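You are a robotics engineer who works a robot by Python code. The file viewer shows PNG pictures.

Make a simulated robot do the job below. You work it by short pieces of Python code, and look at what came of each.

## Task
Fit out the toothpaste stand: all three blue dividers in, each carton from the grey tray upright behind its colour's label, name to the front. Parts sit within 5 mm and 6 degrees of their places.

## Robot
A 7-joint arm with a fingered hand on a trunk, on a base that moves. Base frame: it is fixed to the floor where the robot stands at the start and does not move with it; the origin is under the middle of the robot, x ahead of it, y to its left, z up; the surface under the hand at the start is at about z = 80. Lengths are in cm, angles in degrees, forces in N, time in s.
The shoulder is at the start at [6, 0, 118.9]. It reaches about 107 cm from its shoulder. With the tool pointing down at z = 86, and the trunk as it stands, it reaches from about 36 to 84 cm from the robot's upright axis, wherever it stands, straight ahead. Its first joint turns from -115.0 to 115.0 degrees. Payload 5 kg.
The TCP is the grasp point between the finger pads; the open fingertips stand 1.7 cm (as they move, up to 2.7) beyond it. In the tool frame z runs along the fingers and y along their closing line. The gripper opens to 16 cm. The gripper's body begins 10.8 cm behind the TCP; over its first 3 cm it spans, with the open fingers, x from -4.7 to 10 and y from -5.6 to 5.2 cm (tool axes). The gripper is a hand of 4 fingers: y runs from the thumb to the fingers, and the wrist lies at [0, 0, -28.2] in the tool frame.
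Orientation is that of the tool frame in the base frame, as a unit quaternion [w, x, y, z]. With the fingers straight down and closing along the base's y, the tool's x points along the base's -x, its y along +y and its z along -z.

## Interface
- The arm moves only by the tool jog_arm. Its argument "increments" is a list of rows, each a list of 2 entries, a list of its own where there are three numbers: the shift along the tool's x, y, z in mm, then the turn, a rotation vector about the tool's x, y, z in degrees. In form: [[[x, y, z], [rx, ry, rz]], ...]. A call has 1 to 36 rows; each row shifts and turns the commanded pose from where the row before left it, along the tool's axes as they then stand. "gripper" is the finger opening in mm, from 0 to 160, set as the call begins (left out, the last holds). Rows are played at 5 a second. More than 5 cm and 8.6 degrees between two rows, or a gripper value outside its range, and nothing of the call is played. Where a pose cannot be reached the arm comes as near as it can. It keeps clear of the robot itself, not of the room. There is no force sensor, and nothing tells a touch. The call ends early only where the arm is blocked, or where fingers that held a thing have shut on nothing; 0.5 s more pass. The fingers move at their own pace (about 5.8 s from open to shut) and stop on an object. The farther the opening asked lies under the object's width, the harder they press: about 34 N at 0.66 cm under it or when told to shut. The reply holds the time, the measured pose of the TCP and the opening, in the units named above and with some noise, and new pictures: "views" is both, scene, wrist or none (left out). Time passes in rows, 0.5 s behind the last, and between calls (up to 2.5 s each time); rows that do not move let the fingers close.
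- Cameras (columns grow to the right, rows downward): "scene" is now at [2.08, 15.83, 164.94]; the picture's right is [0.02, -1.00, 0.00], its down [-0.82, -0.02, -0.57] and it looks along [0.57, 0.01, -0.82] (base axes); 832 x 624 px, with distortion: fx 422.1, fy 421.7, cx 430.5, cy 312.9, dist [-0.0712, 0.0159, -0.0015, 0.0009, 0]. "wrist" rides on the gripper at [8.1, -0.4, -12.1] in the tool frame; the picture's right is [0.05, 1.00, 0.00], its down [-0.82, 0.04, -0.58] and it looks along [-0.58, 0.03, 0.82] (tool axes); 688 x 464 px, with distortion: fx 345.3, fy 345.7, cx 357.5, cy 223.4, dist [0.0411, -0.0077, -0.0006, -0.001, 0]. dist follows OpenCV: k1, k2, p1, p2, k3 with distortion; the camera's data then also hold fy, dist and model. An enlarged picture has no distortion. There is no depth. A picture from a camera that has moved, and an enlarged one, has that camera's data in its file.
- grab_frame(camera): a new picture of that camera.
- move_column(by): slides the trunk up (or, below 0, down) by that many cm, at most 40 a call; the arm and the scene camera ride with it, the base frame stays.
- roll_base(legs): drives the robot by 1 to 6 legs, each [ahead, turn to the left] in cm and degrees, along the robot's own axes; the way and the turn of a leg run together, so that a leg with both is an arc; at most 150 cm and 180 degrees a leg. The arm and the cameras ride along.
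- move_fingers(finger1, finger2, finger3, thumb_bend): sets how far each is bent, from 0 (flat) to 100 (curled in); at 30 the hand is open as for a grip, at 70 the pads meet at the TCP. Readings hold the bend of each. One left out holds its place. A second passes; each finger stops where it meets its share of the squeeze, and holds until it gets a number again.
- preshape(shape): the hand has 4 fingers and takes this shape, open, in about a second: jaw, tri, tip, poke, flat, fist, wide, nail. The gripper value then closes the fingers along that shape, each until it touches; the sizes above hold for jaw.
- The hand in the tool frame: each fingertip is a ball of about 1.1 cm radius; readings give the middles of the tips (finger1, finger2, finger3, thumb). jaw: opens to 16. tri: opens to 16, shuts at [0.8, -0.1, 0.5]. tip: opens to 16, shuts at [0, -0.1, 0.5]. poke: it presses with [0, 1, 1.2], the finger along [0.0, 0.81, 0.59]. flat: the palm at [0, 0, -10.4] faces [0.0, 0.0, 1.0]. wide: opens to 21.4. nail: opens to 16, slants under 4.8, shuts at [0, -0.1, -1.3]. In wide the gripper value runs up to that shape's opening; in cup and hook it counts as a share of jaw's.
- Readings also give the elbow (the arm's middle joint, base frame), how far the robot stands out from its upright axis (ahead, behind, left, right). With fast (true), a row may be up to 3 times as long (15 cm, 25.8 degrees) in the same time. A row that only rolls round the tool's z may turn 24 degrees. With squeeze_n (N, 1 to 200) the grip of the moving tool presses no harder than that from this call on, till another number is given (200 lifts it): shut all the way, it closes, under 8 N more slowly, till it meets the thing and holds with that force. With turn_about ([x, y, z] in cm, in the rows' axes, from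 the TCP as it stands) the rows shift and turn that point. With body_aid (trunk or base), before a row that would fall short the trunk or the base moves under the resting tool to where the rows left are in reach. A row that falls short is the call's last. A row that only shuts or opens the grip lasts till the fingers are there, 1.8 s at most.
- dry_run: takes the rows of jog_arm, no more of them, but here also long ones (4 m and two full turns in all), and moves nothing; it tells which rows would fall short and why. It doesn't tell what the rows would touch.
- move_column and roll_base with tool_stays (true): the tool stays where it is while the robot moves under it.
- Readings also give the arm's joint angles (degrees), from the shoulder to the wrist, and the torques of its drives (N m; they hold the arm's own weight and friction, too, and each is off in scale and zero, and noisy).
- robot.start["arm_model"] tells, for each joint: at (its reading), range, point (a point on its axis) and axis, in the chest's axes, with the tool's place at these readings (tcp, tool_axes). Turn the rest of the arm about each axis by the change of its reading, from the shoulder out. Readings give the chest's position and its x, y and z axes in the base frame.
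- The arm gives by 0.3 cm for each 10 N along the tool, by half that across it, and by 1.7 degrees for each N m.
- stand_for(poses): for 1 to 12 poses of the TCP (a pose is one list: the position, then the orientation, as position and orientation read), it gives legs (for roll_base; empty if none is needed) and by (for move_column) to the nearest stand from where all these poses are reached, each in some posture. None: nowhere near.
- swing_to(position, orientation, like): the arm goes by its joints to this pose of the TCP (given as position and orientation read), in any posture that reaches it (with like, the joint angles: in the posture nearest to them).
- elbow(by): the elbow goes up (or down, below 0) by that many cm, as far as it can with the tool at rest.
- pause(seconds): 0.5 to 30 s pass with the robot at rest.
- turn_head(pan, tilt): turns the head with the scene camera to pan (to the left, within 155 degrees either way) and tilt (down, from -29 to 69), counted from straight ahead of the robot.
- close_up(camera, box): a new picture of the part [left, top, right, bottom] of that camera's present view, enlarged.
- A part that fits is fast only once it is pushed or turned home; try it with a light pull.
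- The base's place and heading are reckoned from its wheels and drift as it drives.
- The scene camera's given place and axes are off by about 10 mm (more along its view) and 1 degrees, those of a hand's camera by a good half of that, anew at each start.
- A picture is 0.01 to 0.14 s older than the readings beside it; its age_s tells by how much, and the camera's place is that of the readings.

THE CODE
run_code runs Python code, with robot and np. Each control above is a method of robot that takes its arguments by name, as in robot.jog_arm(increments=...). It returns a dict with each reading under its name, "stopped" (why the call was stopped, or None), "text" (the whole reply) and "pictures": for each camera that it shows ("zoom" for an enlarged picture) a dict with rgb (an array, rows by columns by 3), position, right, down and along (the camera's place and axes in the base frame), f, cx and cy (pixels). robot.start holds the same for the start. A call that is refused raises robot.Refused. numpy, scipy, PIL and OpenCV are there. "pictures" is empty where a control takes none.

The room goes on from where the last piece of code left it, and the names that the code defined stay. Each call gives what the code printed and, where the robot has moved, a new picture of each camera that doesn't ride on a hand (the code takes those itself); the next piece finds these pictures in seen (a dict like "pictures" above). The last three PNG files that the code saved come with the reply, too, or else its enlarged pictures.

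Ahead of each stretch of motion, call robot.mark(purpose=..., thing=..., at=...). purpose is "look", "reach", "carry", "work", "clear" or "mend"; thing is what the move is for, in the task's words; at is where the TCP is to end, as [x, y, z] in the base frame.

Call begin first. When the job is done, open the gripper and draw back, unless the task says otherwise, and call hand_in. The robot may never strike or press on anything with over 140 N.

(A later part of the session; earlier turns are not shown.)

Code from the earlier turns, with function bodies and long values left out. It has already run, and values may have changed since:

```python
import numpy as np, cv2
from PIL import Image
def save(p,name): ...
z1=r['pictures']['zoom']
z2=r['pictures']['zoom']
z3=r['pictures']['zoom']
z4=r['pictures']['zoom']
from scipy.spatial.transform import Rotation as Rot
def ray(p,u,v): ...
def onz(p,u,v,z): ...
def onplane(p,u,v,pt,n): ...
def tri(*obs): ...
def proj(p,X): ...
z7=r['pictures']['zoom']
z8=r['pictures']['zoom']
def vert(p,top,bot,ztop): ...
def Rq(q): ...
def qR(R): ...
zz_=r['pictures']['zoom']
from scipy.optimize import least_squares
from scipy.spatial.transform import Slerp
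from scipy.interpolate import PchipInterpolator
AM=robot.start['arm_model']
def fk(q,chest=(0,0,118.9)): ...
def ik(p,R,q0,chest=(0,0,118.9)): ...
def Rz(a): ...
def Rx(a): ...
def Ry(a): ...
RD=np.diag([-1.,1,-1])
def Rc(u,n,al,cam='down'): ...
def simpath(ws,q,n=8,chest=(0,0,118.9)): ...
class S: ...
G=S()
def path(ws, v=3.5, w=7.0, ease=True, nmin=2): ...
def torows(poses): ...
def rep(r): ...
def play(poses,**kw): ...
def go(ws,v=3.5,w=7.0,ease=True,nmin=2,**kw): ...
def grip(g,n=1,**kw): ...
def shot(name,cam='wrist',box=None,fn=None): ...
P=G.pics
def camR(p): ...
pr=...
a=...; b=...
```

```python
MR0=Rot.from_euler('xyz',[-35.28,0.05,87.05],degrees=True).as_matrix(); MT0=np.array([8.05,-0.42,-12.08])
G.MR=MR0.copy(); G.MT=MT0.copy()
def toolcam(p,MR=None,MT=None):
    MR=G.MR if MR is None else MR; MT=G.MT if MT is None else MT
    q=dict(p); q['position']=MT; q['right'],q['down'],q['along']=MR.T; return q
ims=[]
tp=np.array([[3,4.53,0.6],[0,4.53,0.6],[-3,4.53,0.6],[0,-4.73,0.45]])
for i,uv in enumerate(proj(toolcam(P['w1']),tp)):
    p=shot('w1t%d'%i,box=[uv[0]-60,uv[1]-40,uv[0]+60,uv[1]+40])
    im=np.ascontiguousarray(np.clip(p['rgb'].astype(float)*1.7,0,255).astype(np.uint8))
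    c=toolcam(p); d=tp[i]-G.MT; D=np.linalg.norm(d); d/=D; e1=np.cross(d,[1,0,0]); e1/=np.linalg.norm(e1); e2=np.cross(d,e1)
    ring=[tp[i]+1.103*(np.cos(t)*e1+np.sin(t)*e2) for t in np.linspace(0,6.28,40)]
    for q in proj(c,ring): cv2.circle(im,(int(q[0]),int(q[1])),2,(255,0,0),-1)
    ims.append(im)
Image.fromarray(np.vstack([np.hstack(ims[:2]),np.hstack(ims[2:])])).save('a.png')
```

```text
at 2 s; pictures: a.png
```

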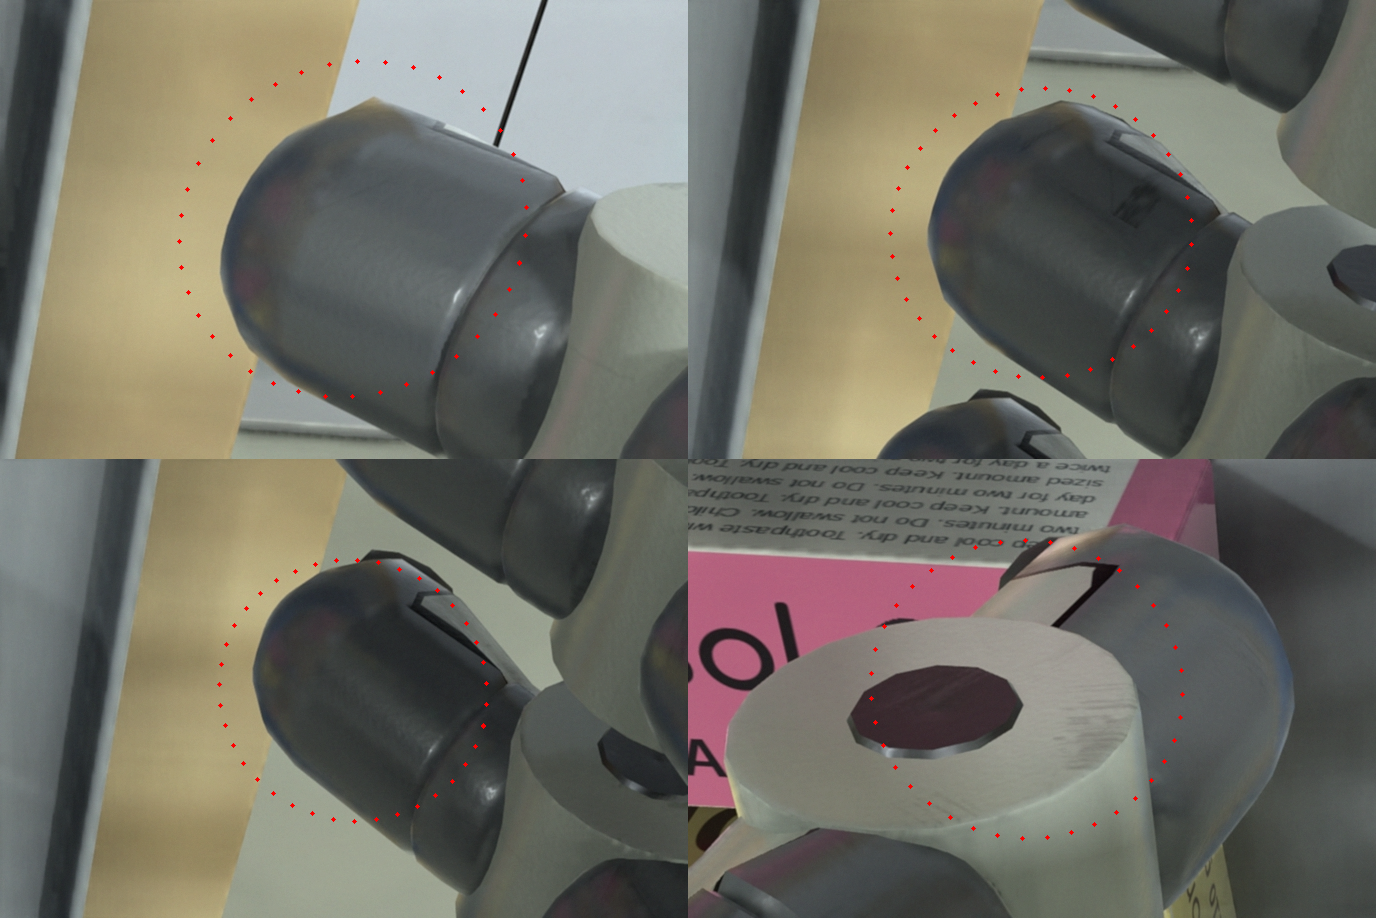

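```python
for n,z in (('z1',z1),('z2',z2),('z3',z3),('z4',z4),('z7',z7),('z8',z8),('zh',zz_)):
    d=dict(z); d['cam']='scene'; P[n]=d
# stations: tool pose estimates
ST={'w0':(np.array([58.86,22.15,110.09]),RD.copy()),'w1':(np.array([50.53,40.8,95.01]),Rot.from_rotvec(np.radians([-.04,-.08,-.07])).as_matrix()@Rz(5)@RD)}
for n in list(P):
    if P[n]['cam']=='wrist': P[n]['st']=n[:2]
SPH=[] # pic, centre, kind, pts
for i,pts in enumerate([[(221,262),(228,218),(250,178),(290,137),(340,111),(228,315),(255,356)],[(241,228),(250,190),(275,152),(317,118),(248,275),(265,305)],[(253,213),(262,171),(285,136),(322,112),(260,256),(272,281)],[(606,231),(592,171),(554,116),(492,78),(592,306),(562,353)]]):
    SPH.append(('w1t%d'%i,tp[i],int(i==3),pts))
tp0=np.array([[3,9.03,0.68],[0,9.03,0.68],[-3,9.03,0.68],[0,-9.22,0.47]])
SPH+=[('w0b',tp0[0],0,[(530,250),(580,211),(545,223)]),('w0b',tp0[1],0,[(489,358),(505,328),(535,315)]),('w0b',tp0[2],0,[(455,432),(468,406)]),('w0a',tp0[3],1,[(406,405),(375,348),(310,321)])]
OBS={}
def ob(k,*a):
    OBS.setdefault(k,[]).extend(a)
ob('d3far',('w0b',448,448),('w1b',308.5,442),('z3',381,45))
ob('d3near',('w0b',473,356),('w1b',312,350),('z3',367,222))
ob('d2far',('w0b',479,338),('w1b',312.5,332),('z3',363,257))
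ob('d2near',('w0b',516,212),('w1b',317.5,194),('z3',348,457))
ob('d1far',('w0b',530,130),('w1b',328.5,80),('z4',382,57))
ob('B2fl',('w0b',369,341),('w1b',213,268),('z7',91,233))
ob('B2nl',('w0b',378,294),('w1b',213,217),('z7',86,333))
ob('Y2fl',('w0b',346,409),('w1b',204,340))
ob('B1fl',('w0b',406,25),('w1a',130,285),('z8',218,197))
ob('B1nl',('w1a',114,158),('z8',218,298))
ob('B1fr',('w0b',114,47),('z8',684,158))
ob('P2nl',('w0b',396,86),('z8',220,124)); ob('P2nr',('w0b',120,95),('z8',679,101)); ob('P2fr',('w0b',125,163),('z8',673,10)); ob('P2fl',('w0b',385,158),('z8',223,31))
ob('B2nr',('w0b',155,296),('z7',618,314)); ob('Y1fr',('w0b',131,256),('z7',668,390))
ob('SFL',('w0a',452,192),('z2',265,353)); ob('SBL',('w0a',549,412),('z2',202,179)); ob('SFLb',('w0a',505,139),('z2',251,449))
SR0=camR(z1); ST0=np.array(z1['position'])
G.SR=SR0.copy(); G.STr=ST0.copy(); G.STc={}
def setcam(p,R,t):
    q=dict(p); q['position']=t; q['right'],q['down'],q['along']=R.T; return q
def cal(n):
    p=P[n]
    if p['cam']=='scene': return setcam(p,G.SR,G.STr+np.array([0,0,p.get('dz',0)]))
    t,R=G.STc.get(p['st'],ST[p['st']]); return setcam(p,R@G.MR,t+R@G.MT)
def cdir(n,u,v): return ray(setcam(P[n],np.eye(3),np.zeros(3)),u,v)[1]
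rv=lambda v: Rot.from_rotvec(np.radians(v)).as_matrix()
EXTRA=[]; TOBS=[]
def BA(verbose=True):
    keys=[k for k in OBS]; sts=sorted({P[o[0]]['st'] for k in keys for o in OBS[k] if P[o[0]]['cam']=='wrist'})
    X0=[]
    for k in keys:
        X0.append(tri(*[(cal(o[0]),o[1],o[2]) for o in OBS[k]])[0] if len(OBS[k])>1 else onz(cal(OBS[k][0][0]),*OBS[k][0][1:],85))
    D={k:[(o[0],cdir(*o)) for o in OBS[k]] for k in keys}
    SD=[(c,kd,np.array([cdir(n,*q) for q in pts])) for n,c,kd,pts in SPH]
    ns=len(sts)
    def unpack(x):
        MR=MR0@rv(x[0:3]); MT=MT0+x[3:6]; SR=SR0@rv(x[6:9]); STr=ST0+x[9:12]
        stc={s:(ST[s][0]+x[14+6*i:17+6*i],rv(x[17+6*i:20+6*i])@ST[s][1]) for i,s in enumerate(sts)}
        X=dict(zip(keys,x[14+6*ns:].reshape(-1,3)))
        return MR,MT,SR,STr,stc,X
    def f(x,lab=False):
        MR,MT,SR,STr,stc,X=unpack(x); L=[]
        r=[x[0:3]/0.6,x[3:6]/0.5,x[6:9]/1.0,x[9:12]/1.0,x[12:14]/0.04,x[14:14+6*ns]/np.tile([.05,.05,.05,.12,.12,.12],ns)]
        for c,kd,d in SD:
            r.append((np.linalg.norm(np.cross(c-MT,d@MR.T),axis=1)-([1.08,1.25][kd]+x[12+kd]))/0.07)
        for k in keys:
            for n,d in D[k]:
                p=P[n]
                if p['cam']=='scene': R,t=SR,STr+np.array([0,0,p.get('dz',0)])
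                else: a,b=stc[p['st']]; R,t=b@MR,a+b@MT
                c=R.T@(X[k]-t); e=(c[:2]/c[2]-d[:2]/d[2]); sg=np.hypot(1.3/p['f'],0.03/c[2]); r.append(e/sg); L.append((k,n,e/sg))
        for g in EXTRA: r.append(np.atleast_1d(g(X,SR,STr)))
        return L if lab else np.concatenate(r)
    x0=np.r_[np.zeros(14+6*ns),np.ravel(X0)]
    s=least_squares(f,x0,loss='soft_l1',f_scale=2.0)
    G.MR,G.MT,G.SR,G.STr,G.STc,G.X=unpack(s.x)
    sd=np.sqrt(np.diag(np.linalg.pinv(s.jac.T@s.jac)))
    print('cost',round(s.cost,1),'n',len(s.fun)-len(x0),'wrist',s.x[:6],'+-',sd[:6],'\nscene',s.x[6:12],'+-',sd[6:12],'rad',s.x[12:14])
    for i,n in enumerate(sts): print('  ',n,s.x[14+6*i:20+6*i])
    for k,n,e in f(s.x,True):
        if np.abs(e).max()>2.5: print('  outlier',k,n,e)
    if verbose:
        for k,sg in zip(keys,sd[14+6*ns:].reshape(-1,3)): print('  ',k,G.X[k],sg)
tops=['B2fl','B2nl','Y2fl','B1fl','B1nl','B1fr','P2nl','P2nr','P2fr','P2fl','B2nr','Y1fr']
EXTRA.append(lambda X,a,b:(np.array([X[k][2] for k in tops])-np.mean([X[k][2] for k in tops]))/0.03)
EXTRA.append(lambda X,a,b:np.r_[X['SFL'][2]-X['SBL'][2],(X['SFL']-X['SFLb'])[:2]]/0.03)
def scene_known(n,u,v,W,sg=0.1):
    d=cdir(n,u,v)
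    def g(X,SR,STr):
        c=SR.T@(W-STr); return (c[:2]-d[:2]/d[2]*c[2])/sg
    EXTRA.append(g)
scene_known('zh',170,551,ST['w0'][0]+RD@tp0[0],0.15); scene_known('zh',644,498,ST['w0'][0]+RD@tp0[3],0.15)
BA()
for q in [(321,165),(320,191),(315,335),(314,354),(329,0)]: print(q,onz(cal('w1a'),*q,G.X['d1far'][2]))
print(onz(cal('z4'),352,436,G.X['d1far'][2]))
```

```text
cost 15.5 n 91 wrist [-0.48  0.31 -0.28  0.52 -0.59 -0.51] +- [0.23 0.25 0.15 0.06 0.09 0.09] 
scene [-0.19 -0.91 -0.25  0.02  0.7   0.27] +- [0.26 0.26 0.16 0.37 0.4  0.33] rad [0.01 0.04]
   w0 [-0.02  0.    0.01  0.02  0.04  0.04]
   w1 [ 0.02 -0.   -0.01  0.   -0.07 -0.01]
   d3far [80.95 43.09 89.75] [0.25 0.15 0.21]
   d3near [72.2  42.21 89.65] [0.2  0.12 0.19]
   d2far [70.53 42.05 89.75] [0.2  0.12 0.19]
   d2near [61.72 41.16 89.64] [0.15 0.1  0.18]
   d1far [57.44 40.96 88.17] [0.14 0.09 0.19]
   B2fl [75.04 37.01 83.69] [0.21 0.14 0.16]
   B2nl [70.76 36.71 83.69] [0.18 0.12 0.16]
   Y2fl [82.22 36.65 83.69] [0.28 0.16 0.16]
   B1fl [53.07 33.85 83.7 ] [0.11 0.09 0.16]
   B1nl [48.77 33.35 83.69] [0.1  0.09 0.16]
   B1fr [55.2  16.78 83.69] [0.14 0.11 0.16]
   P2nl [56.31 34.18 83.69] [0.13 0.1  0.16]
   P2nr [57.79 17.04 83.69] [0.14 0.11 0.16]
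   P2fr [62.   17.34 83.69] [0.16 0.12 0.16]
   P2fl [60.62 34.58 83.69] [0.14 0.11 0.16]
   B2nr [71.93 19.5  83.69] [0.2  0.13 0.16]
   Y1fr [68.76 17.78 83.69] [0.19 0.13 0.16]
   SFL [63.46  6.82 87.86] [0.17 0.14 0.22]
   SBL [73.09  9.18 87.86] [0.23 0.15 0.22]
   SFLb [63.46  6.81 81.17] [0.17 0.15 0.26]
(321, 165) [46.88 39.85 88.17]
(320, 191) [47.55 39.93 88.17]
(315, 335) [51.85 40.4  88.17]
(314, 354) [52.5  40.46 88.17]
(329, 0) [43.19 39.5  88.17]
[41.98 39.42 88.17]
at 2 s; pictures: none, as the robot has not moved
```

```python
c=toolcam(P['w1'])
print('finger joints',onplane(c,553,147,[4.1,0,0],[1,0,0]),onplane(c,660,210,[4.2,0,0],[1,0,0]),'thumb',onplane(c,228,207,[1.25,0,0],[1,0,0]),onplane(c,124,274,[1.4,0,0],[1,0,0]))
robot.mark(purpose='reach',thing='long blue divider',at=[49.7,40.2,87.55])
r=go([([49.7,40.22,87.55],Rz(5.7)@RD)],v=2.0,gripper=20,squeeze_n=20)
shot('w2',fn='a.png'); shot('w2a',box=[260,90,500,250],fn='b.png')
```

```text
finger joints [ 4.1   5.97 -1.4 ] [ 4.2   6.71 -5.38] thumb [ 1.25 -5.37 -1.76] [ 1.4  -7.02 -5.52]
t 3.8 stopped None | pos [49.65, 40.22, 87.49] cmd [49.7  40.22 87.55] rot err [-0.33 -0.25  0.26] gap 2.03
   q [-36.9, 46.5, 7.9, 93.0, -21.6, 48.0, -59.2] tq [-0.12, -30.8, 1.72, -7.06, 0.1, 0.0, 0.14]
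   tips [[3.04, 2.05, 0.65], [-0.07, 2.04, 0.52], [-2.96, 2.0, 0.5], [-0.05, -2.0, 0.28]] [65.0, 65.0, 65.0, 65.0]
at 4 s; pictures: scene, a.png, b.png
```

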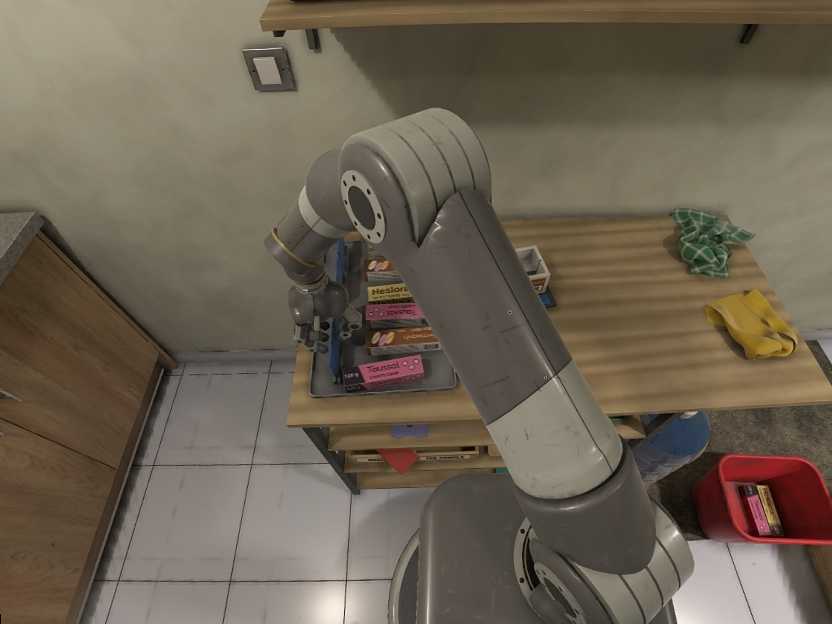

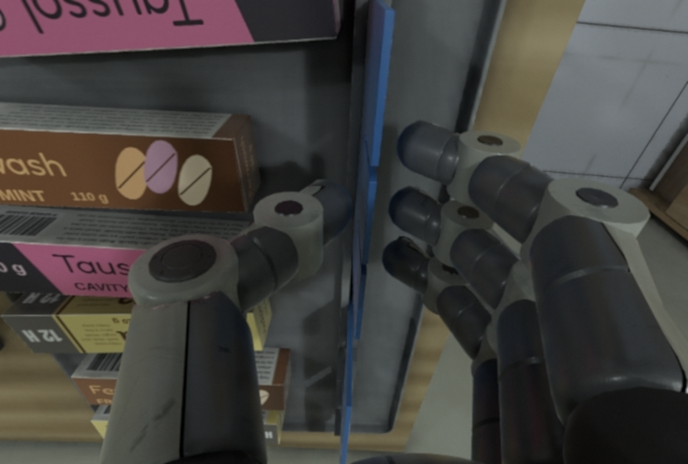

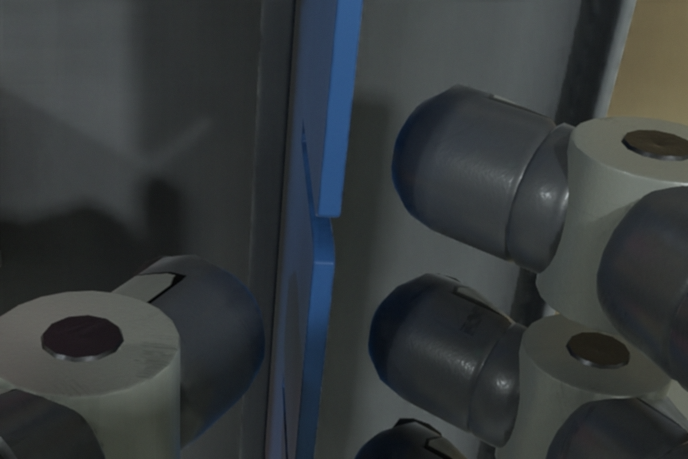

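```python
def station(name):
    # tool pose from command, reading and the camera's own pose
    r=G.last; pics=[n for n in P if P[n]['cam']=='wrist' and (n==name or (n.startswith(name) and not n[len(name)].isdigit()))]
    p=P[pics[0]]; R2=camR(p)@MR0.T; p2=p['position']-R2@MT0
    e=(Rot.from_matrix(Rq(r['orientation'])@G.R.T).as_rotvec()+Rot.from_matrix(R2@G.R.T).as_rotvec())/3
    ST[name]=((np.array(r['position'])+p2*0.5+G.p)/2.5,Rot.from_rotvec(e).as_matrix()@G.R)
    print('station',name,'cam-derived',p2-G.p,np.degrees(Rot.from_matrix(R2@G.R.T).as_rotvec()))
    for n in pics: P[n]['st']=name
station('w2')
for q in [(328,214),(324,262),(350,0),(309,458)]: print(onz(cal('w2a'),*q,88.17))
shot('s2','scene',[480,230,570,320])
robot.mark(purpose='reach',thing='long blue divider',at=G.p.tolist())
r=grip(0,squeeze_n=20)
shot('w3');shot('w3a',box=[260,90,500,250],fn='a.png'); station('w3')
if 0.05<r['finger_gap']<0.7 or True:
    robot.mark(purpose='carry',thing='long blue divider',at=[49.7,40.22,92.5])
    r=go([([49.7,40.22,92.5],None)],v=1.5)
    shot('w4',fn='c.png');shot('w4a',box=[260,90,500,250],fn='b.png'); station('w4'); shot('s4','scene',[270,270,380,380])
```

```text
station w2 cam-derived [-0.06  0.08 -0.07] [-0.35 -0.04  0.17]
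[46.94 39.96 88.17]
[47.65 40.04 88.17]
[44.22 39.7  88.17]
[51.11 40.45 88.17]
t 5.1 stopped None | pos [49.66, 40.24, 87.49] cmd [49.7  40.22 87.55] rot err [-0.22 -0.24  0.26] gap 0.04
   q [-36.9, 46.5, 7.9, 93.0, -21.6, 48.0, -59.2] tq [-0.03, -30.51, 1.42, -7.61, 0.03, 0.06, 0.07]
   tips [[3.05, 0.82, 0.64], [0.03, 0.9, 0.59], [-2.99, 0.87, 0.58], [0.01, -1.22, 0.39]] [70.0, 70.0, 71.0, 70.0]
station w3 cam-derived [-0.05  0.1  -0.07] [-0.32 -0.04  0.16]
t 6.5 stopped None | pos [49.7, 40.14, 92.54] cmd [49.7  40.22 92.5 ] rot err [-0.22 -0.24  0.26] gap 0.06
   q [-36.4, 41.6, 8.6, 93.1, -22.5, 53.5, -61.4] tq [-0.68, -29.58, 1.67, -8.77, -0.02, 0.15, 0.06]
   tips [[3.05, 0.82, 0.64], [0.03, 0.9, 0.59], [-2.99, 0.87, 0.58], [-0.02, -1.17, 0.3]] [71.0, 71.0, 71.0, 70.0]
station w4 cam-derived [-0.11  0.1   0.01] [-0.23 -0.07  0.22]
at 6 s; pictures: scene, a.png, c.png, b.png
```

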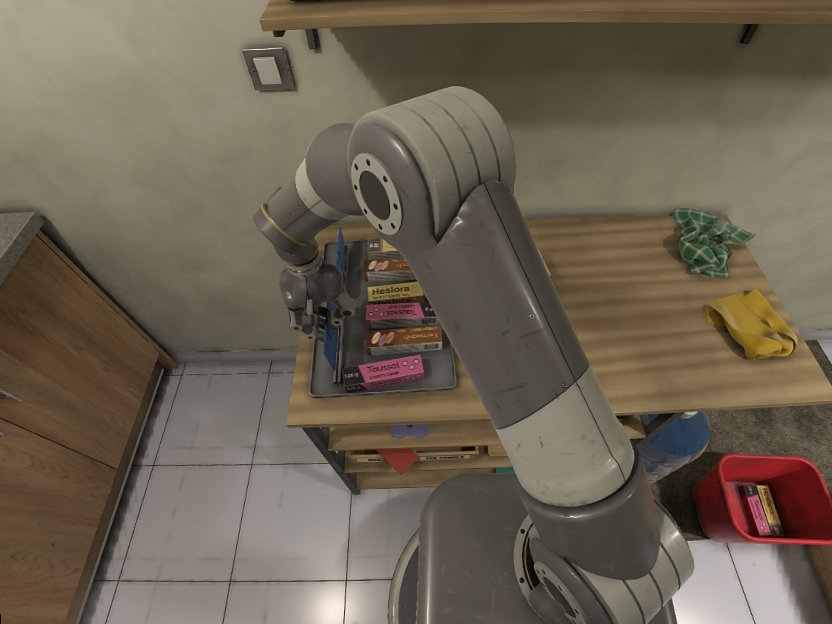

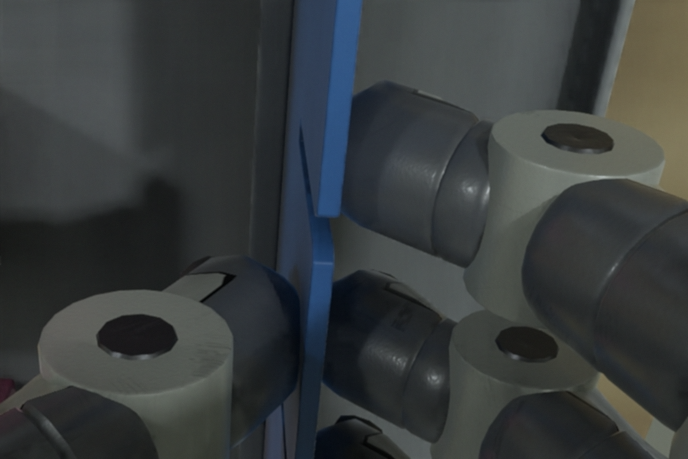

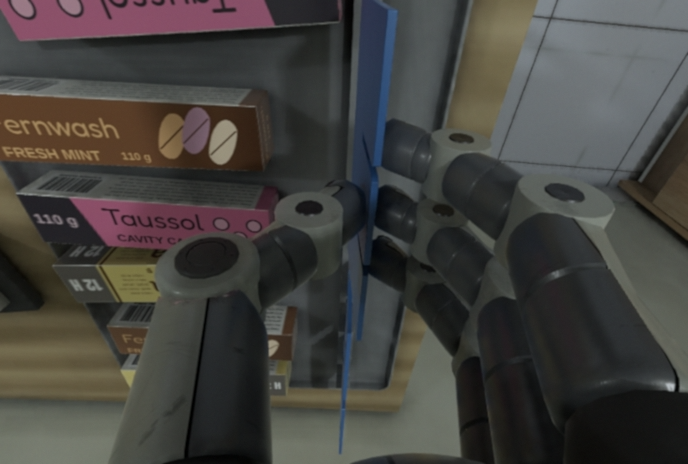

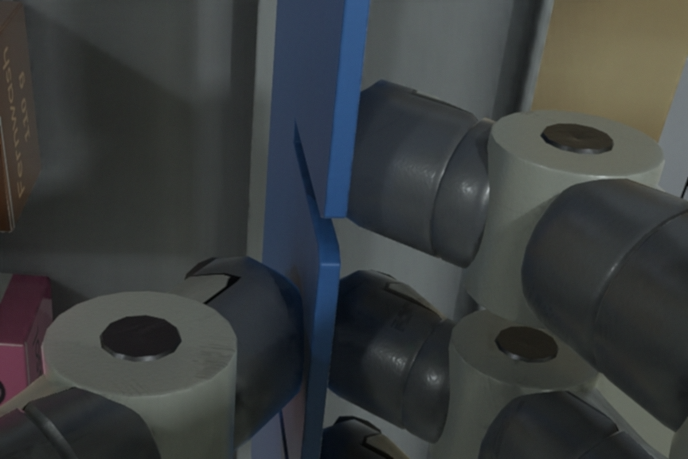

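```python
def show(n,fn,gain=1.5,lines=(),pts=(),cam=None,crop=None,sc=1):
    im=np.ascontiguousarray(np.clip(P[n]['rgb'].astype(float)*gain,0,255).astype(np.uint8))
    o=np.zeros(2)
    if crop: im=np.ascontiguousarray(im[crop[1]:crop[3],crop[0]:crop[2]]); o=np.array(crop[:2])
    if sc!=1: im=cv2.resize(im,None,fx=sc,fy=sc,interpolation=cv2.INTER_CUBIC)
    c=cam if cam is not None else (cal(n) if (len(lines) or len(pts)) else None)
    T=lambda X:((proj(c,X)-o+0.5)*sc-0.5)
    for L in lines:
        col=L[2] if len(L)>2 else (255,0,0)
        uv=T(np.linspace(L[0],L[1],8))
        if np.abs(uv).max()<1e4: cv2.polylines(im,[np.round(uv*16).astype(np.int32)],False,col,1,cv2.LINE_AA,4)
    for X in pts:
        q=T(X)[0]
        if np.abs(q).max()<1e4: cv2.circle(im,(int(round(q[0])),int(round(q[1]))),3,(0,255,0),1)
    if fn: Image.fromarray(im).save(fn)
    return im
shot('w4b',box=[315,0,435,80]); shot('w4c',box=[290,250,440,350]); station('w4')
show('w4b','a.png'); show('w4c','b.png'); show('s4','c.png',1.2)
```

```text
station w4 cam-derived [-0.11  0.1   0.01] [-0.23 -0.07  0.22]
at 6 s; pictures: a.png, b.png, c.png
```

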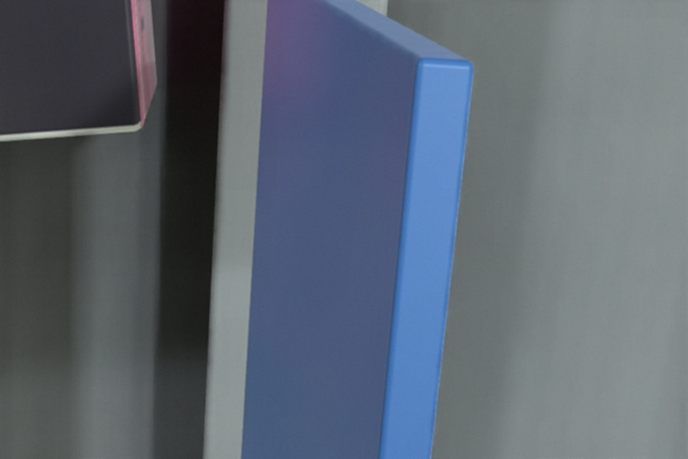

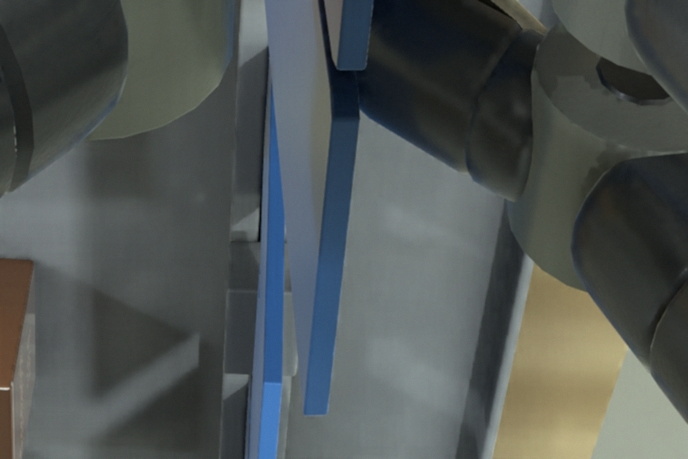

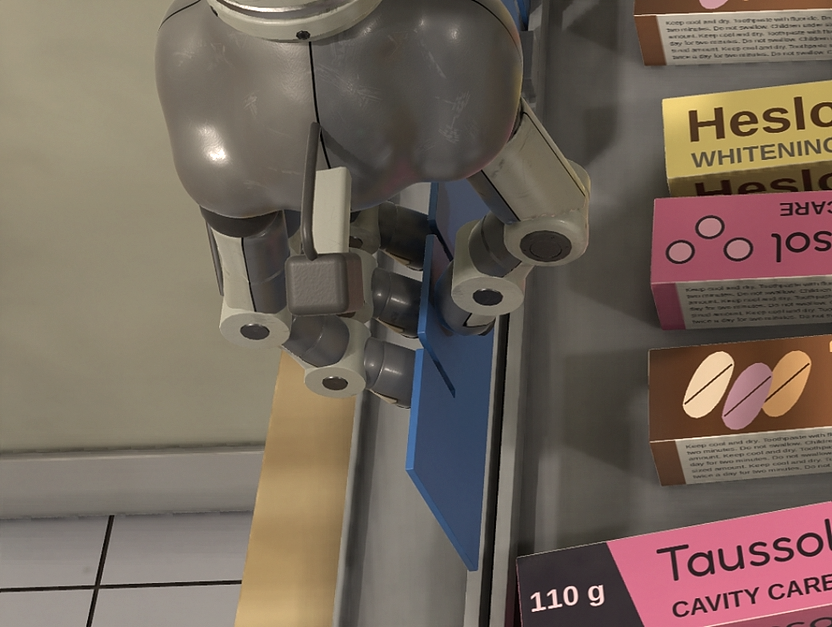

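```python
def res_pt(c,X,uv): return (proj(c,X)[0]-np.array(uv))
def res_ln(c,A,B,uv):
    o,d=ray(c,*uv); n=np.cross(A-o,B-o); n/=np.linalg.norm(n); return np.array([d@n*c['f']])
def scene_in_tool(n,st):
    t,R=G.STc.get(st,ST[st]); return setcam(P[n],R.T@G.SR,R.T@(G.STr+np.array([0,0,P[n].get('dz',0)])-t))
def fit_long(obs,x0=None,pri=None):
    x0=np.array([0,-0.05,-0.65,0,0,0,15.55,6.6,0.3,2.48,0.35]) if x0 is None else x0
    pri=np.array([.1,.3,.1,10,.5,2,.1,.3,.05,.1,.1]) if pri is None else pri
    def f(x):
        R=rv(x[3:6]); L,H,t,s,w=x[6:]
        M=lambda a,b,c: x[:3]+R@np.array([{'n':L/2,'f':-L/2,'a':s+w,'b':s-w,'c':-s+w,'d':-s-w}[a],b*t/2,c*H])
        r=[(x-x0)/pri]
        for c,m,uv,sg in obs:
            r.append((res_pt(c,M(*m),uv) if len(m)==3 else res_ln(c,M(*m[0]),M(*m[1]),uv))/sg)
        return np.concatenate(r)
    s=least_squares(f,x0); print('fit',s.x,'res',np.abs(s.fun).max().round(1)); return s.x
a,b,c=[toolcam(P[n]) for n in ('w4a','w4b','w4c')]; sc=scene_in_tool('s4','w4')
bot=(('n',-1,1),('f',-1,1))
LO=lambda a,b,c:[(b,('n',-1,0),(417,61),1),(b,('n',1,0),(473,63),1),(c,('f',-1,0),(304,415),1),(c,('f',1,0),(327,415),1),
(b,(('n',-1,0),('n',-1,1)),(320,0),1.5),(b,(('n',1,0),('n',1,1)),(356,0),1.5),(b,bot,(267,0),1),(b,bot,(242,458),1),(a,bot,(276,0),1),(a,bot,(262,260),1),
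(c,(('f',-1,0),('f',-1,1)),(275,130),1.5),(a,('a',0,0),(336.5,217),1),(a,('b',0,0),(329.5,264),1),(c,('c',0,0),(352,69),1),(c,('d',0,0),(345.5,118),1)]
xl=fit_long(LO(a,b,c)+[(sc,('n',-1,0),(414,470),6),(sc,('n',-1,1),(478,571),6)])
R=rv(xl[3:6]); print(proj(sc,[xl[:3]+R@[xl[6]/2,-.15,0],xl[:3]+R@[xl[6]/2,-.15,xl[7]]]))
show('s2','a.png',1.2)
```

```text
fit [-0.09  0.08 -0.78  5.15 -0.07  0.14 15.59  7.33  0.29  2.5   0.35] res 2.4
[[415.62 468.15]
 [476.66 563.01]]
at 6 s; pictures: a.png
```

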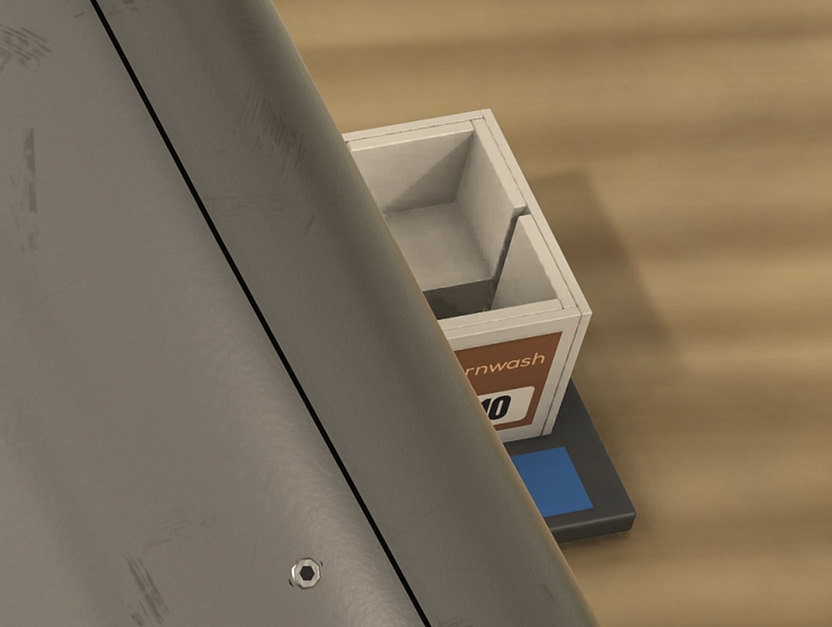

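```python
zS=87.86
cs=np.array([G.X['SFL'],G.X['SBL'],onz(cal('s2'),490,108,zS),onz(cal('s2'),592,313,zS)]); print(cs,cs.mean(0))
d=cs[0]+cs[1]-cs[2]-cs[3]; yawS=np.degrees(np.arctan2(d[1],d[0]))-90; print(yawS,np.linalg.norm(d)/2)
SC=cs.mean(0); RS=Rz(yawS)
def tool_for(pw,Rw,ph,Rh):
    R=Rw@Rh.T; return np.array(pw)-R@ph,R
RL=Rz(yawS-90)@RD
ph,Rh=tool_for(SC+RS@[0,3.5,7.5+2.5],RL,xl[:3],rv(xl[3:6])); print(ph)
mid=Slerp([0,1],Rot.from_matrix([G.R,Rh]))(0.2).as_matrix()
robot.mark(purpose='carry',thing='long blue divider',at=ph.tolist())
r=go([([53.5,32,97.5],mid),(ph,Rh)])
shot('w5',fn='a.png'); shot('w5a',box=[260,90,500,250]); shot('w5b',box=[315,0,435,80]); shot('w5c',box=[290,250,440,350]); shot('w5d',box=[240,0,480,160]); station('w5')
shot('s5','scene',[440,200,580,330]); show('w5d','b.png',1.2); show('s5','c.png',1.2)
```

```text
[[63.46  6.82 87.86]
 [73.09  9.18 87.86]
 [77.11 -6.84 87.86]
 [67.5  -9.25 87.86]] [70.29 -0.02 87.86]
14.094255414017198 16.5401912733211
[69.41  3.46 97.08]
t 9.8 stopped None | pos [69.48, 3.35, 97.08] cmd [69.41  3.46 97.08] rot err [ 0.06 -0.16 -0.09] gap 0.06
   q [-11.3, 40.0, -12.4, 88.7, -2.2, 55.4, -35.0] tq [-0.64, -30.7, -1.95, -9.07, 0.18, -0.1, 0.12]
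   tips [[3.05, 0.82, 0.64], [0.03, 0.9, 0.59], [-2.99, 0.87, 0.58], [-0.02, -1.17, 0.3]] [71.0, 71.0, 71.0, 70.0]
station w5 cam-derived [ 0.07 -0.01 -0.04] [ 0.18 -0.14 -0.02]
at 10 s; pictures: scene, a.png, b.png, c.png
```

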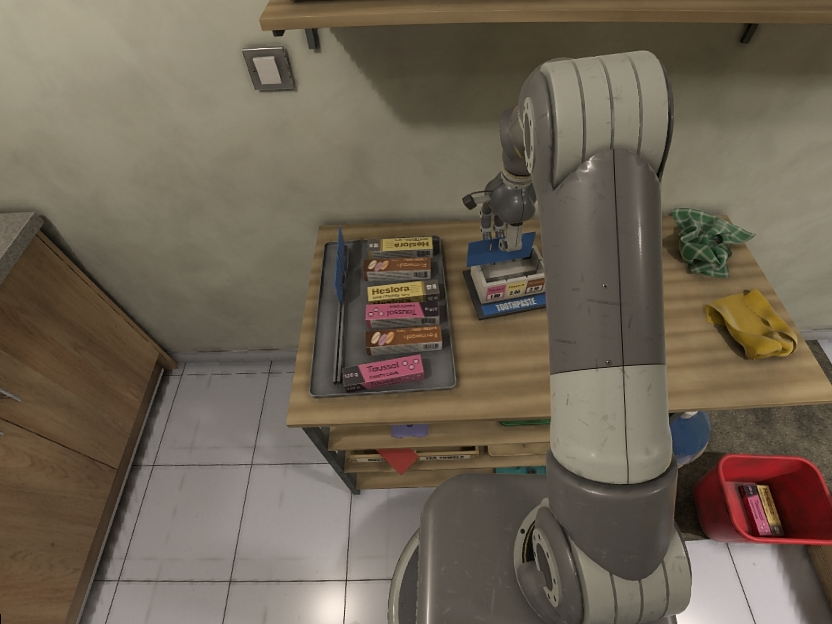

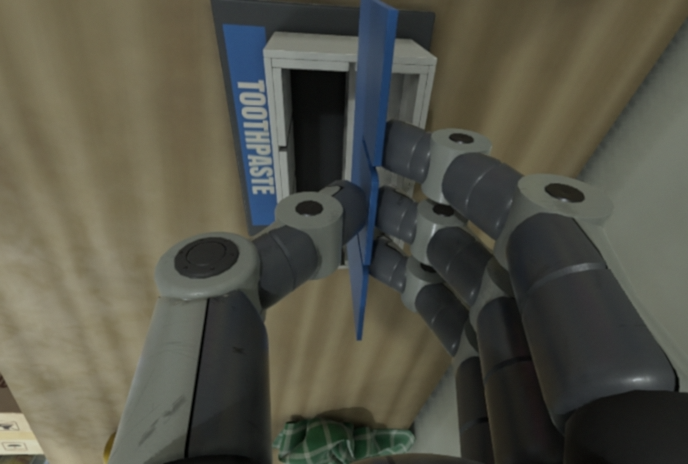

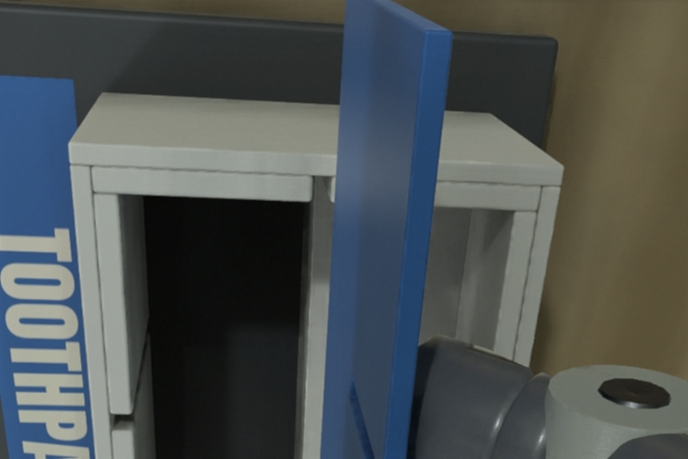

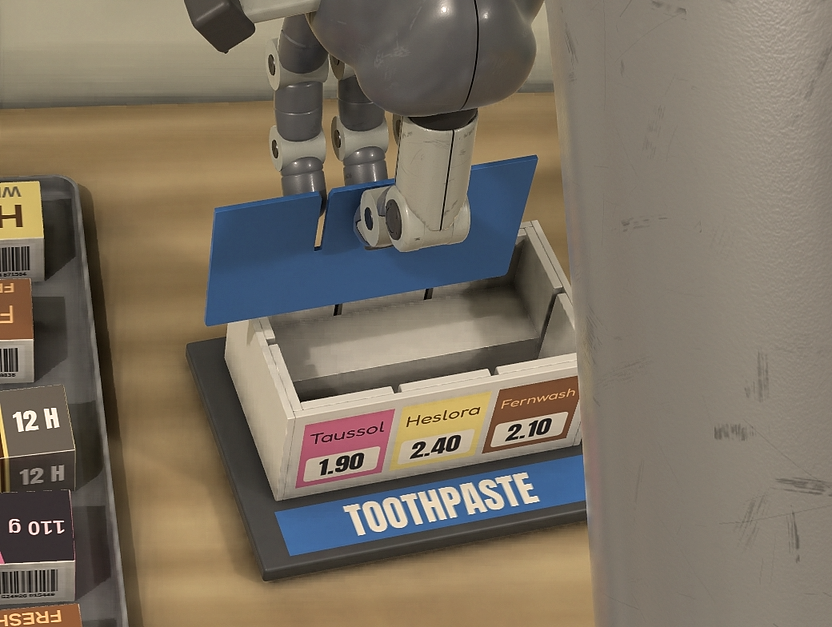

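```python
shot('w5e',box=[300,225,414,301]); shot('s5a','scene',[460,228,556,310]); station('w5')
Image.fromarray(np.vstack([np.hstack([show('w5b',None,1.2),show('w5e',None,1.2)]),np.hstack([show('w5a',None,1.2),show('w5c',None,1.2)])])).save('a.png')
show('s5a','b.png',1.2); show('w0a','c.png',1.5,sc=2)
```

```text
station w5 cam-derived [ 0.07 -0.01 -0.04] [ 0.18 -0.14 -0.02]
at 10 s; pictures: a.png, b.png, c.png
```

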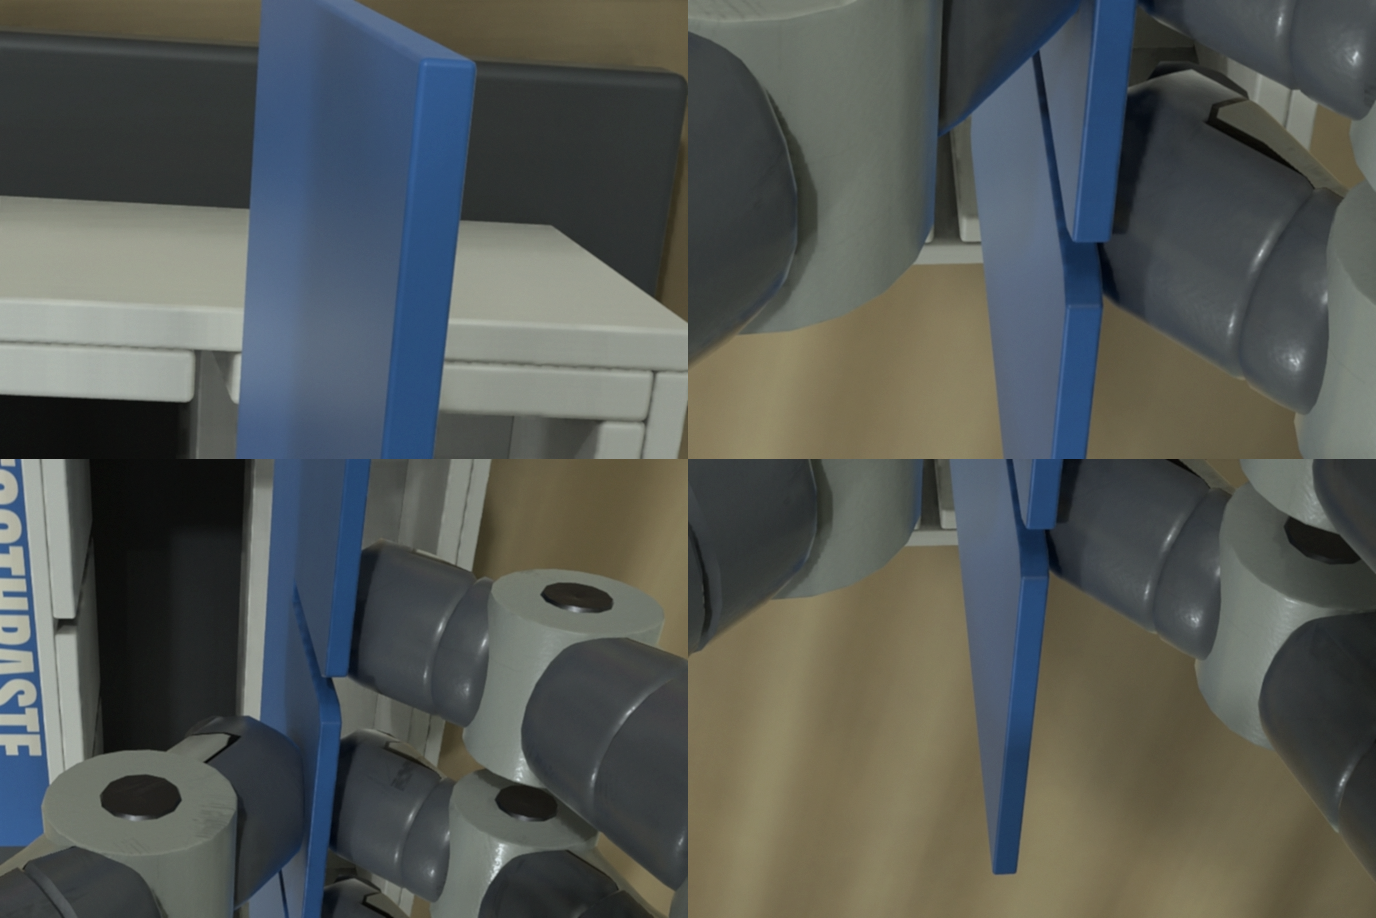

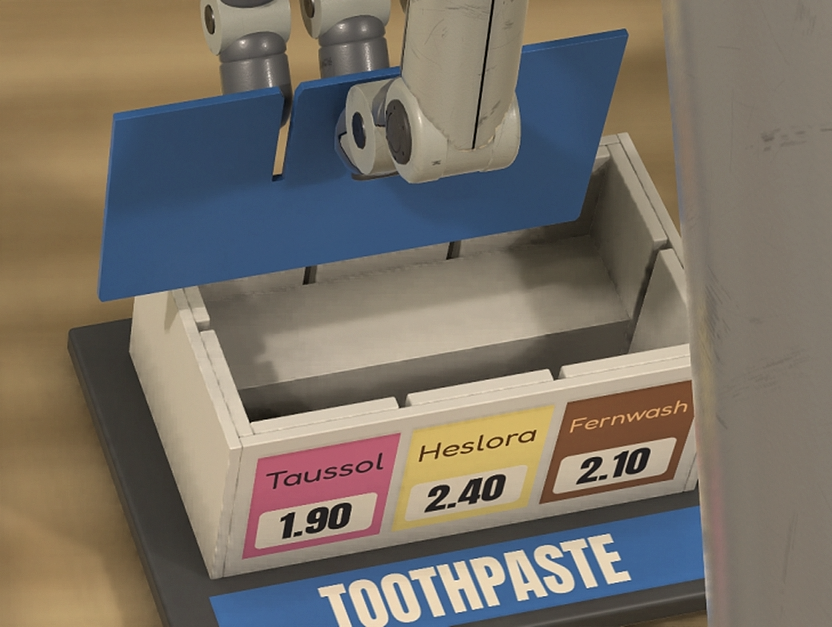

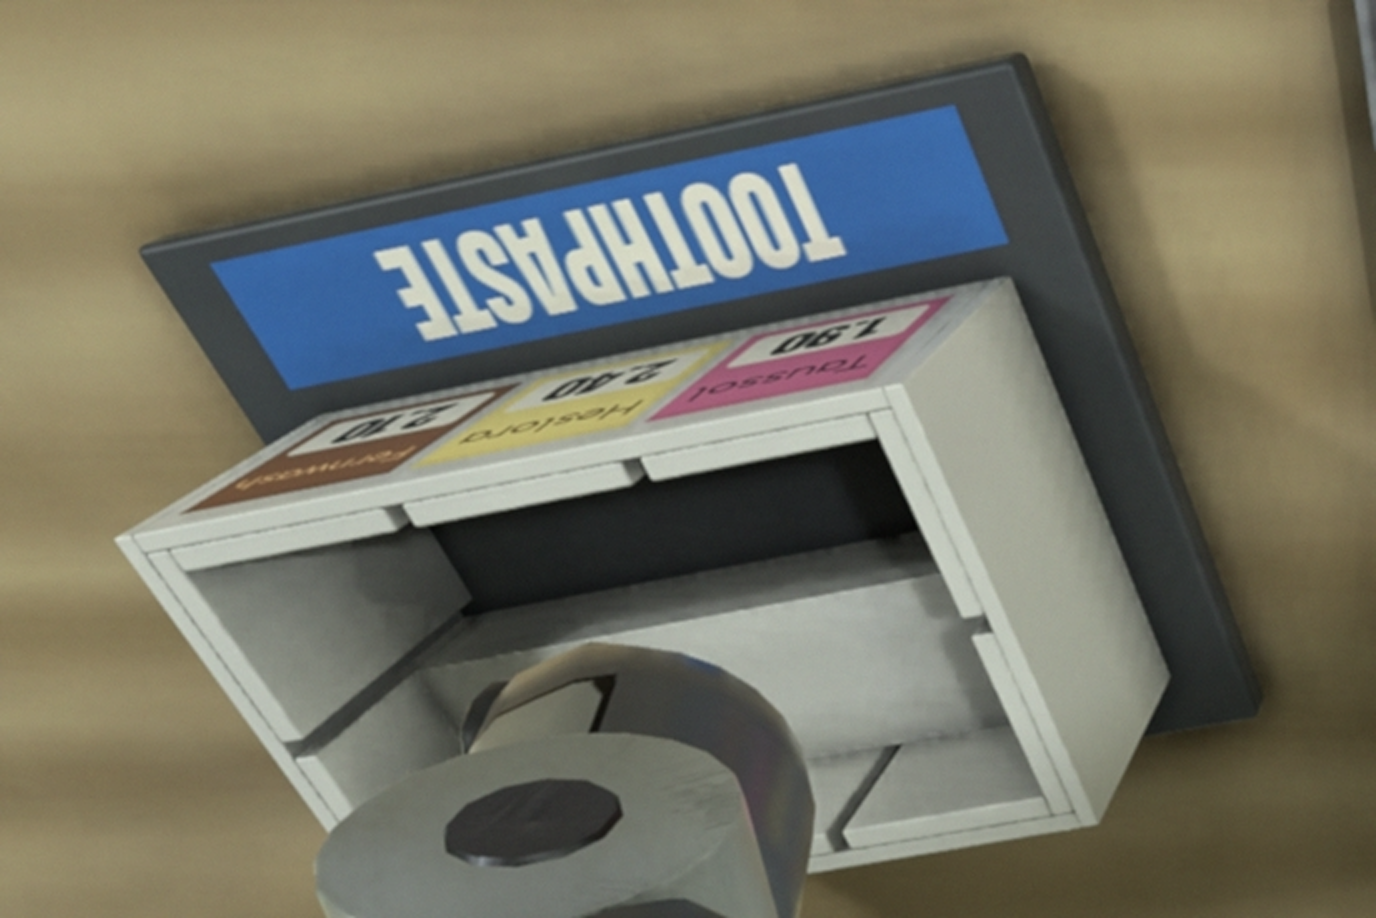

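```python
ob('SFL',('w5d',68,144),('s5a',231,450)); ob('SBL',('w5d',564,166)); ob('SFLb',('w5d',103,93),('s5a',211,578))
ob('SBLb',('w5d',491,113),('w0a',584.5,339),('s5a',130,354)); ob('SFR',('w0a',57.5,269.5),('s2',592,313)); ob('SBR',('s2',490,108))
ob('LabLi',('w5d',73,80),('w0a',504,121),('s5a',210,598)); ob('LabLo',('w0a',477,52.5),('z2',268,515),('w5',223,24))
ob('slotL',('w5b',213,352),('w0a',493,311.5),('s5a',198,326.5)); ob('slotR',('w5e',259,241),('w0a',145,375),('s5a',671,243.5))
ob('slotF1',('w5d',112,421),('w0a',316,229))
ob('h5n',('w5b',421,61),('s5a',114,117)); ob('h5f',('w5c',306,415),('s5a',628,33))
stop=['SFL','SBL','SFR','SBR','slotL','slotR','slotF1']
def standcon(X,a,b):
    z=np.array([X[k][2] for k in stop]); zb=np.array([X[k][2] for k in ('SFLb','SBLb','LabLi','LabLo')])
    e1=X['SBL']-X['SFL']; e1=e1/np.linalg.norm(e1)
    return np.r_[z-z.mean(),zb-zb.mean(),(X['SBL']-X['SBLb'])[:2],(X['SBL']-X['SFL']-X['SBR']+X['SFR'])[:2],e1@(X['SFL']-X['SFR']),e1@(X['slotL']-X['slotR']),(X['h5n'][2]-X['h5f'][2])/3]/0.02
EXTRA.append(standcon)
BA()
```

```text
cost 21.6 n 137 wrist [-0.46  0.18 -0.22  0.53 -0.54 -0.54] +- [0.14 0.16 0.12 0.05 0.06 0.07] 
scene [-0.11 -0.9  -0.15 -0.08  0.72  0.1 ] +- [0.18 0.17 0.12 0.26 0.29 0.24] rad [-0.01  0.05]
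   w0 [-0.02  0.01 -0.    0.05  0.08  0.05]
   w1 [ 0.02 -0.   -0.01  0.   -0.08 -0.  ]
   w5 [ 0.02 -0.    0.02 -0.03  0.02 -0.05]
   d3far [80.93 43.03 89.77] [0.23 0.11 0.19]
   d3near [72.18 42.17 89.68] [0.18 0.1  0.18]
   d2far [70.51 42.01 89.78] [0.18 0.09 0.18]
   d2near [61.7  41.14 89.67] [0.13 0.08 0.16]
   d1far [57.42 40.94 88.2 ] [0.12 0.08 0.17]
   B2fl [75.   36.97 83.73] [0.15 0.09 0.14]
   B2nl [70.72 36.67 83.73] [0.13 0.08 0.14]
   Y2fl [82.15 36.59 83.73] [0.21 0.11 0.14]
   B1fl [53.03 33.85 83.74] [0.08 0.07 0.14]
   B1nl [48.74 33.36 83.73] [0.08 0.07 0.14]
   B1fr [55.14 16.79 83.73] [0.08 0.07 0.14]
   P2nl [56.27 34.17 83.73] [0.1  0.08 0.14]
   P2nr [57.72 17.05 83.73] [0.09 0.07 0.14]
   P2fr [61.93 17.34 83.73] [0.1  0.07 0.14]
   P2fl [60.58 34.57 83.73] [0.11 0.08 0.14]
   B2nr [71.86 19.49 83.73] [0.13 0.07 0.14]
   Y1fr [68.69 17.78 83.73] [0.12 0.07 0.14]
   SFL [63.35  6.82 87.97] [0.07 0.06 0.13]
   SBL [72.93  9.2  87.97] [0.09 0.06 0.13]
   SFLb [63.36  6.82 81.22] [0.07 0.06 0.15]
   SBLb [72.93  9.2  81.21] [0.09 0.07 0.15]
   SFR [67.33 -9.2  87.97] [0.09 0.11 0.13]
   SBR [76.92 -6.81 87.97] [0.1  0.11 0.13]
   LabLi [62.62  6.88 81.21] [0.08 0.07 0.15]
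   LabLo [59.9   6.23 81.21] [0.08 0.07 0.15]
   slotL [68.24  7.62 87.97] [0.08 0.06 0.13]
   slotR [72.04 -7.63 87.97] [0.09 0.11 0.13]
   slotF1 [65.13  1.36 87.97] [0.07 0.08 0.13]
   h5n [67.52 10.88 97.97] [0.08 0.05 0.12]
   h5f [71.25 -4.23 97.94] [0.09 0.11 0.11]
at 10 s; pictures: none, as the robot has not moved
```

```python
a,b,c,e=[toolcam(P[n]) for n in ('w5a','w5b','w5c','w5e')]; sc=scene_in_tool('s5a','w5')
obsL=[(b,('n',-1,0),(420,60),1),(b,('n',1,0),(476,63),1),(c,('f',-1,0),(305.5,415),1),(c,('f',1,0),(328.5,415),1),
(b,(('n',-1,0),('n',-1,1)),(319,0),1.5),(b,(('n',1,0),('n',1,1)),(355,0),1.5),(b,bot,(261,0),1),(b,bot,(237,458),1),(a,bot,(273,0),1),(a,bot,(260,256),1),
(e,(('f',-1,0),('f',-1,1)),(295,260),1.5),(a,('a',0,0),(338,217),1),(a,('b',0,0),(331,264),1),(c,('c',0,0),(354,69),1),(c,('d',0,0),(347,118),1),
(sc,('n',-1,0),(114,117),2),(sc,('n',-1,1),(100,301),2),(sc,('f',-1,0),(628,33),2),(sc,('f',-1,1),(578,221),2)]
xl=fit_long(obsL,xl,np.array([.3,.3,.3,10,1,2,.2,.5,.05,.1,.1]))
SC=(G.X['slotL']+G.X['slotR'])/2; d=G.X['slotL']-G.X['slotR']; yawS=np.degrees(np.arctan2(d[1],d[0]))-90; RS=Rz(yawS); print(SC,yawS,np.linalg.norm(d))
toS=lambda X:(np.array(X)-SC)@RS
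t5,R5=G.STc['w5']; Rh_=rv(xl[3:6])
print('bottom corners in stand frame',toS([t5+R5@(xl[:3]+Rh_@[s*xl[6]/2,0,xl[7]]) for s in (1,-1)]))
RL=Rz(yawS-90)@RD
pt_,Rt_=tool_for(SC+[0,0,xl[7]+0.4],RL,xl[:3],Rh_)
print(pt_,t5-G.p,np.degrees(Rot.from_matrix(R5@G.R.T).as_rotvec()))
pc=pt_-(t5-G.p); Rc_=G.R@R5.T@Rt_
robot.mark(purpose='carry',thing='long blue divider',at=pc.tolist())
r=go([(pc,Rc_)],v=1.5)
shot('w6');shot('w6d',box=[240,0,480,160]);shot('w6b',box=[315,0,435,80]); shot('w6e',box=[300,215,414,291]); station('w6'); shot('s6a','scene',[460,228,556,310])
Image.fromarray(np.vstack([np.hstack([show('w6b',None,1.2),show('w6e',None,1.2)]),np.hstack([show('w6d',None,1.2),show('w6',None,1.2)[:459]])])).save('a.png'); show('s6a','b.png',1.2);
```

```text
fit [-0.06  0.11 -0.83  5.2  -0.11  0.27 15.55  7.98  0.29  2.49  0.35] res 1.8
[70.14 -0.01 87.97] 13.996468798050756 15.718839658642871
bottom corners in stand frame [[ 0.23 11.2   1.97]
 [ 0.2  -4.36  1.97]]
[70.1   0.04 95.52] [ 0.06 -0.05  0.01] [ 0.05 -0.08 -0.08]
t 10.8 stopped None | pos [70.07, 0.14, 95.49] cmd [70.04  0.09 95.5 ] rot err [-0.04 -0.13 -0.05] gap 0.06
   q [-7.7, 41.8, -11.9, 87.9, -1.5, 54.2, -38.0] tq [-0.01, -31.29, -1.83, -9.08, 0.16, -0.14, 0.08]
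   tips [[3.05, 0.82, 0.64], [0.03, 0.9, 0.59], [-2.99, 0.87, 0.58], [-0.02, -1.17, 0.3]] [71.0, 71.0, 71.0, 70.0]
station w6 cam-derived [-0.01  0.05  0.02] [ 0.07 -0.13  0.  ]
at 11 s; pictures: scene, a.png, b.png
```

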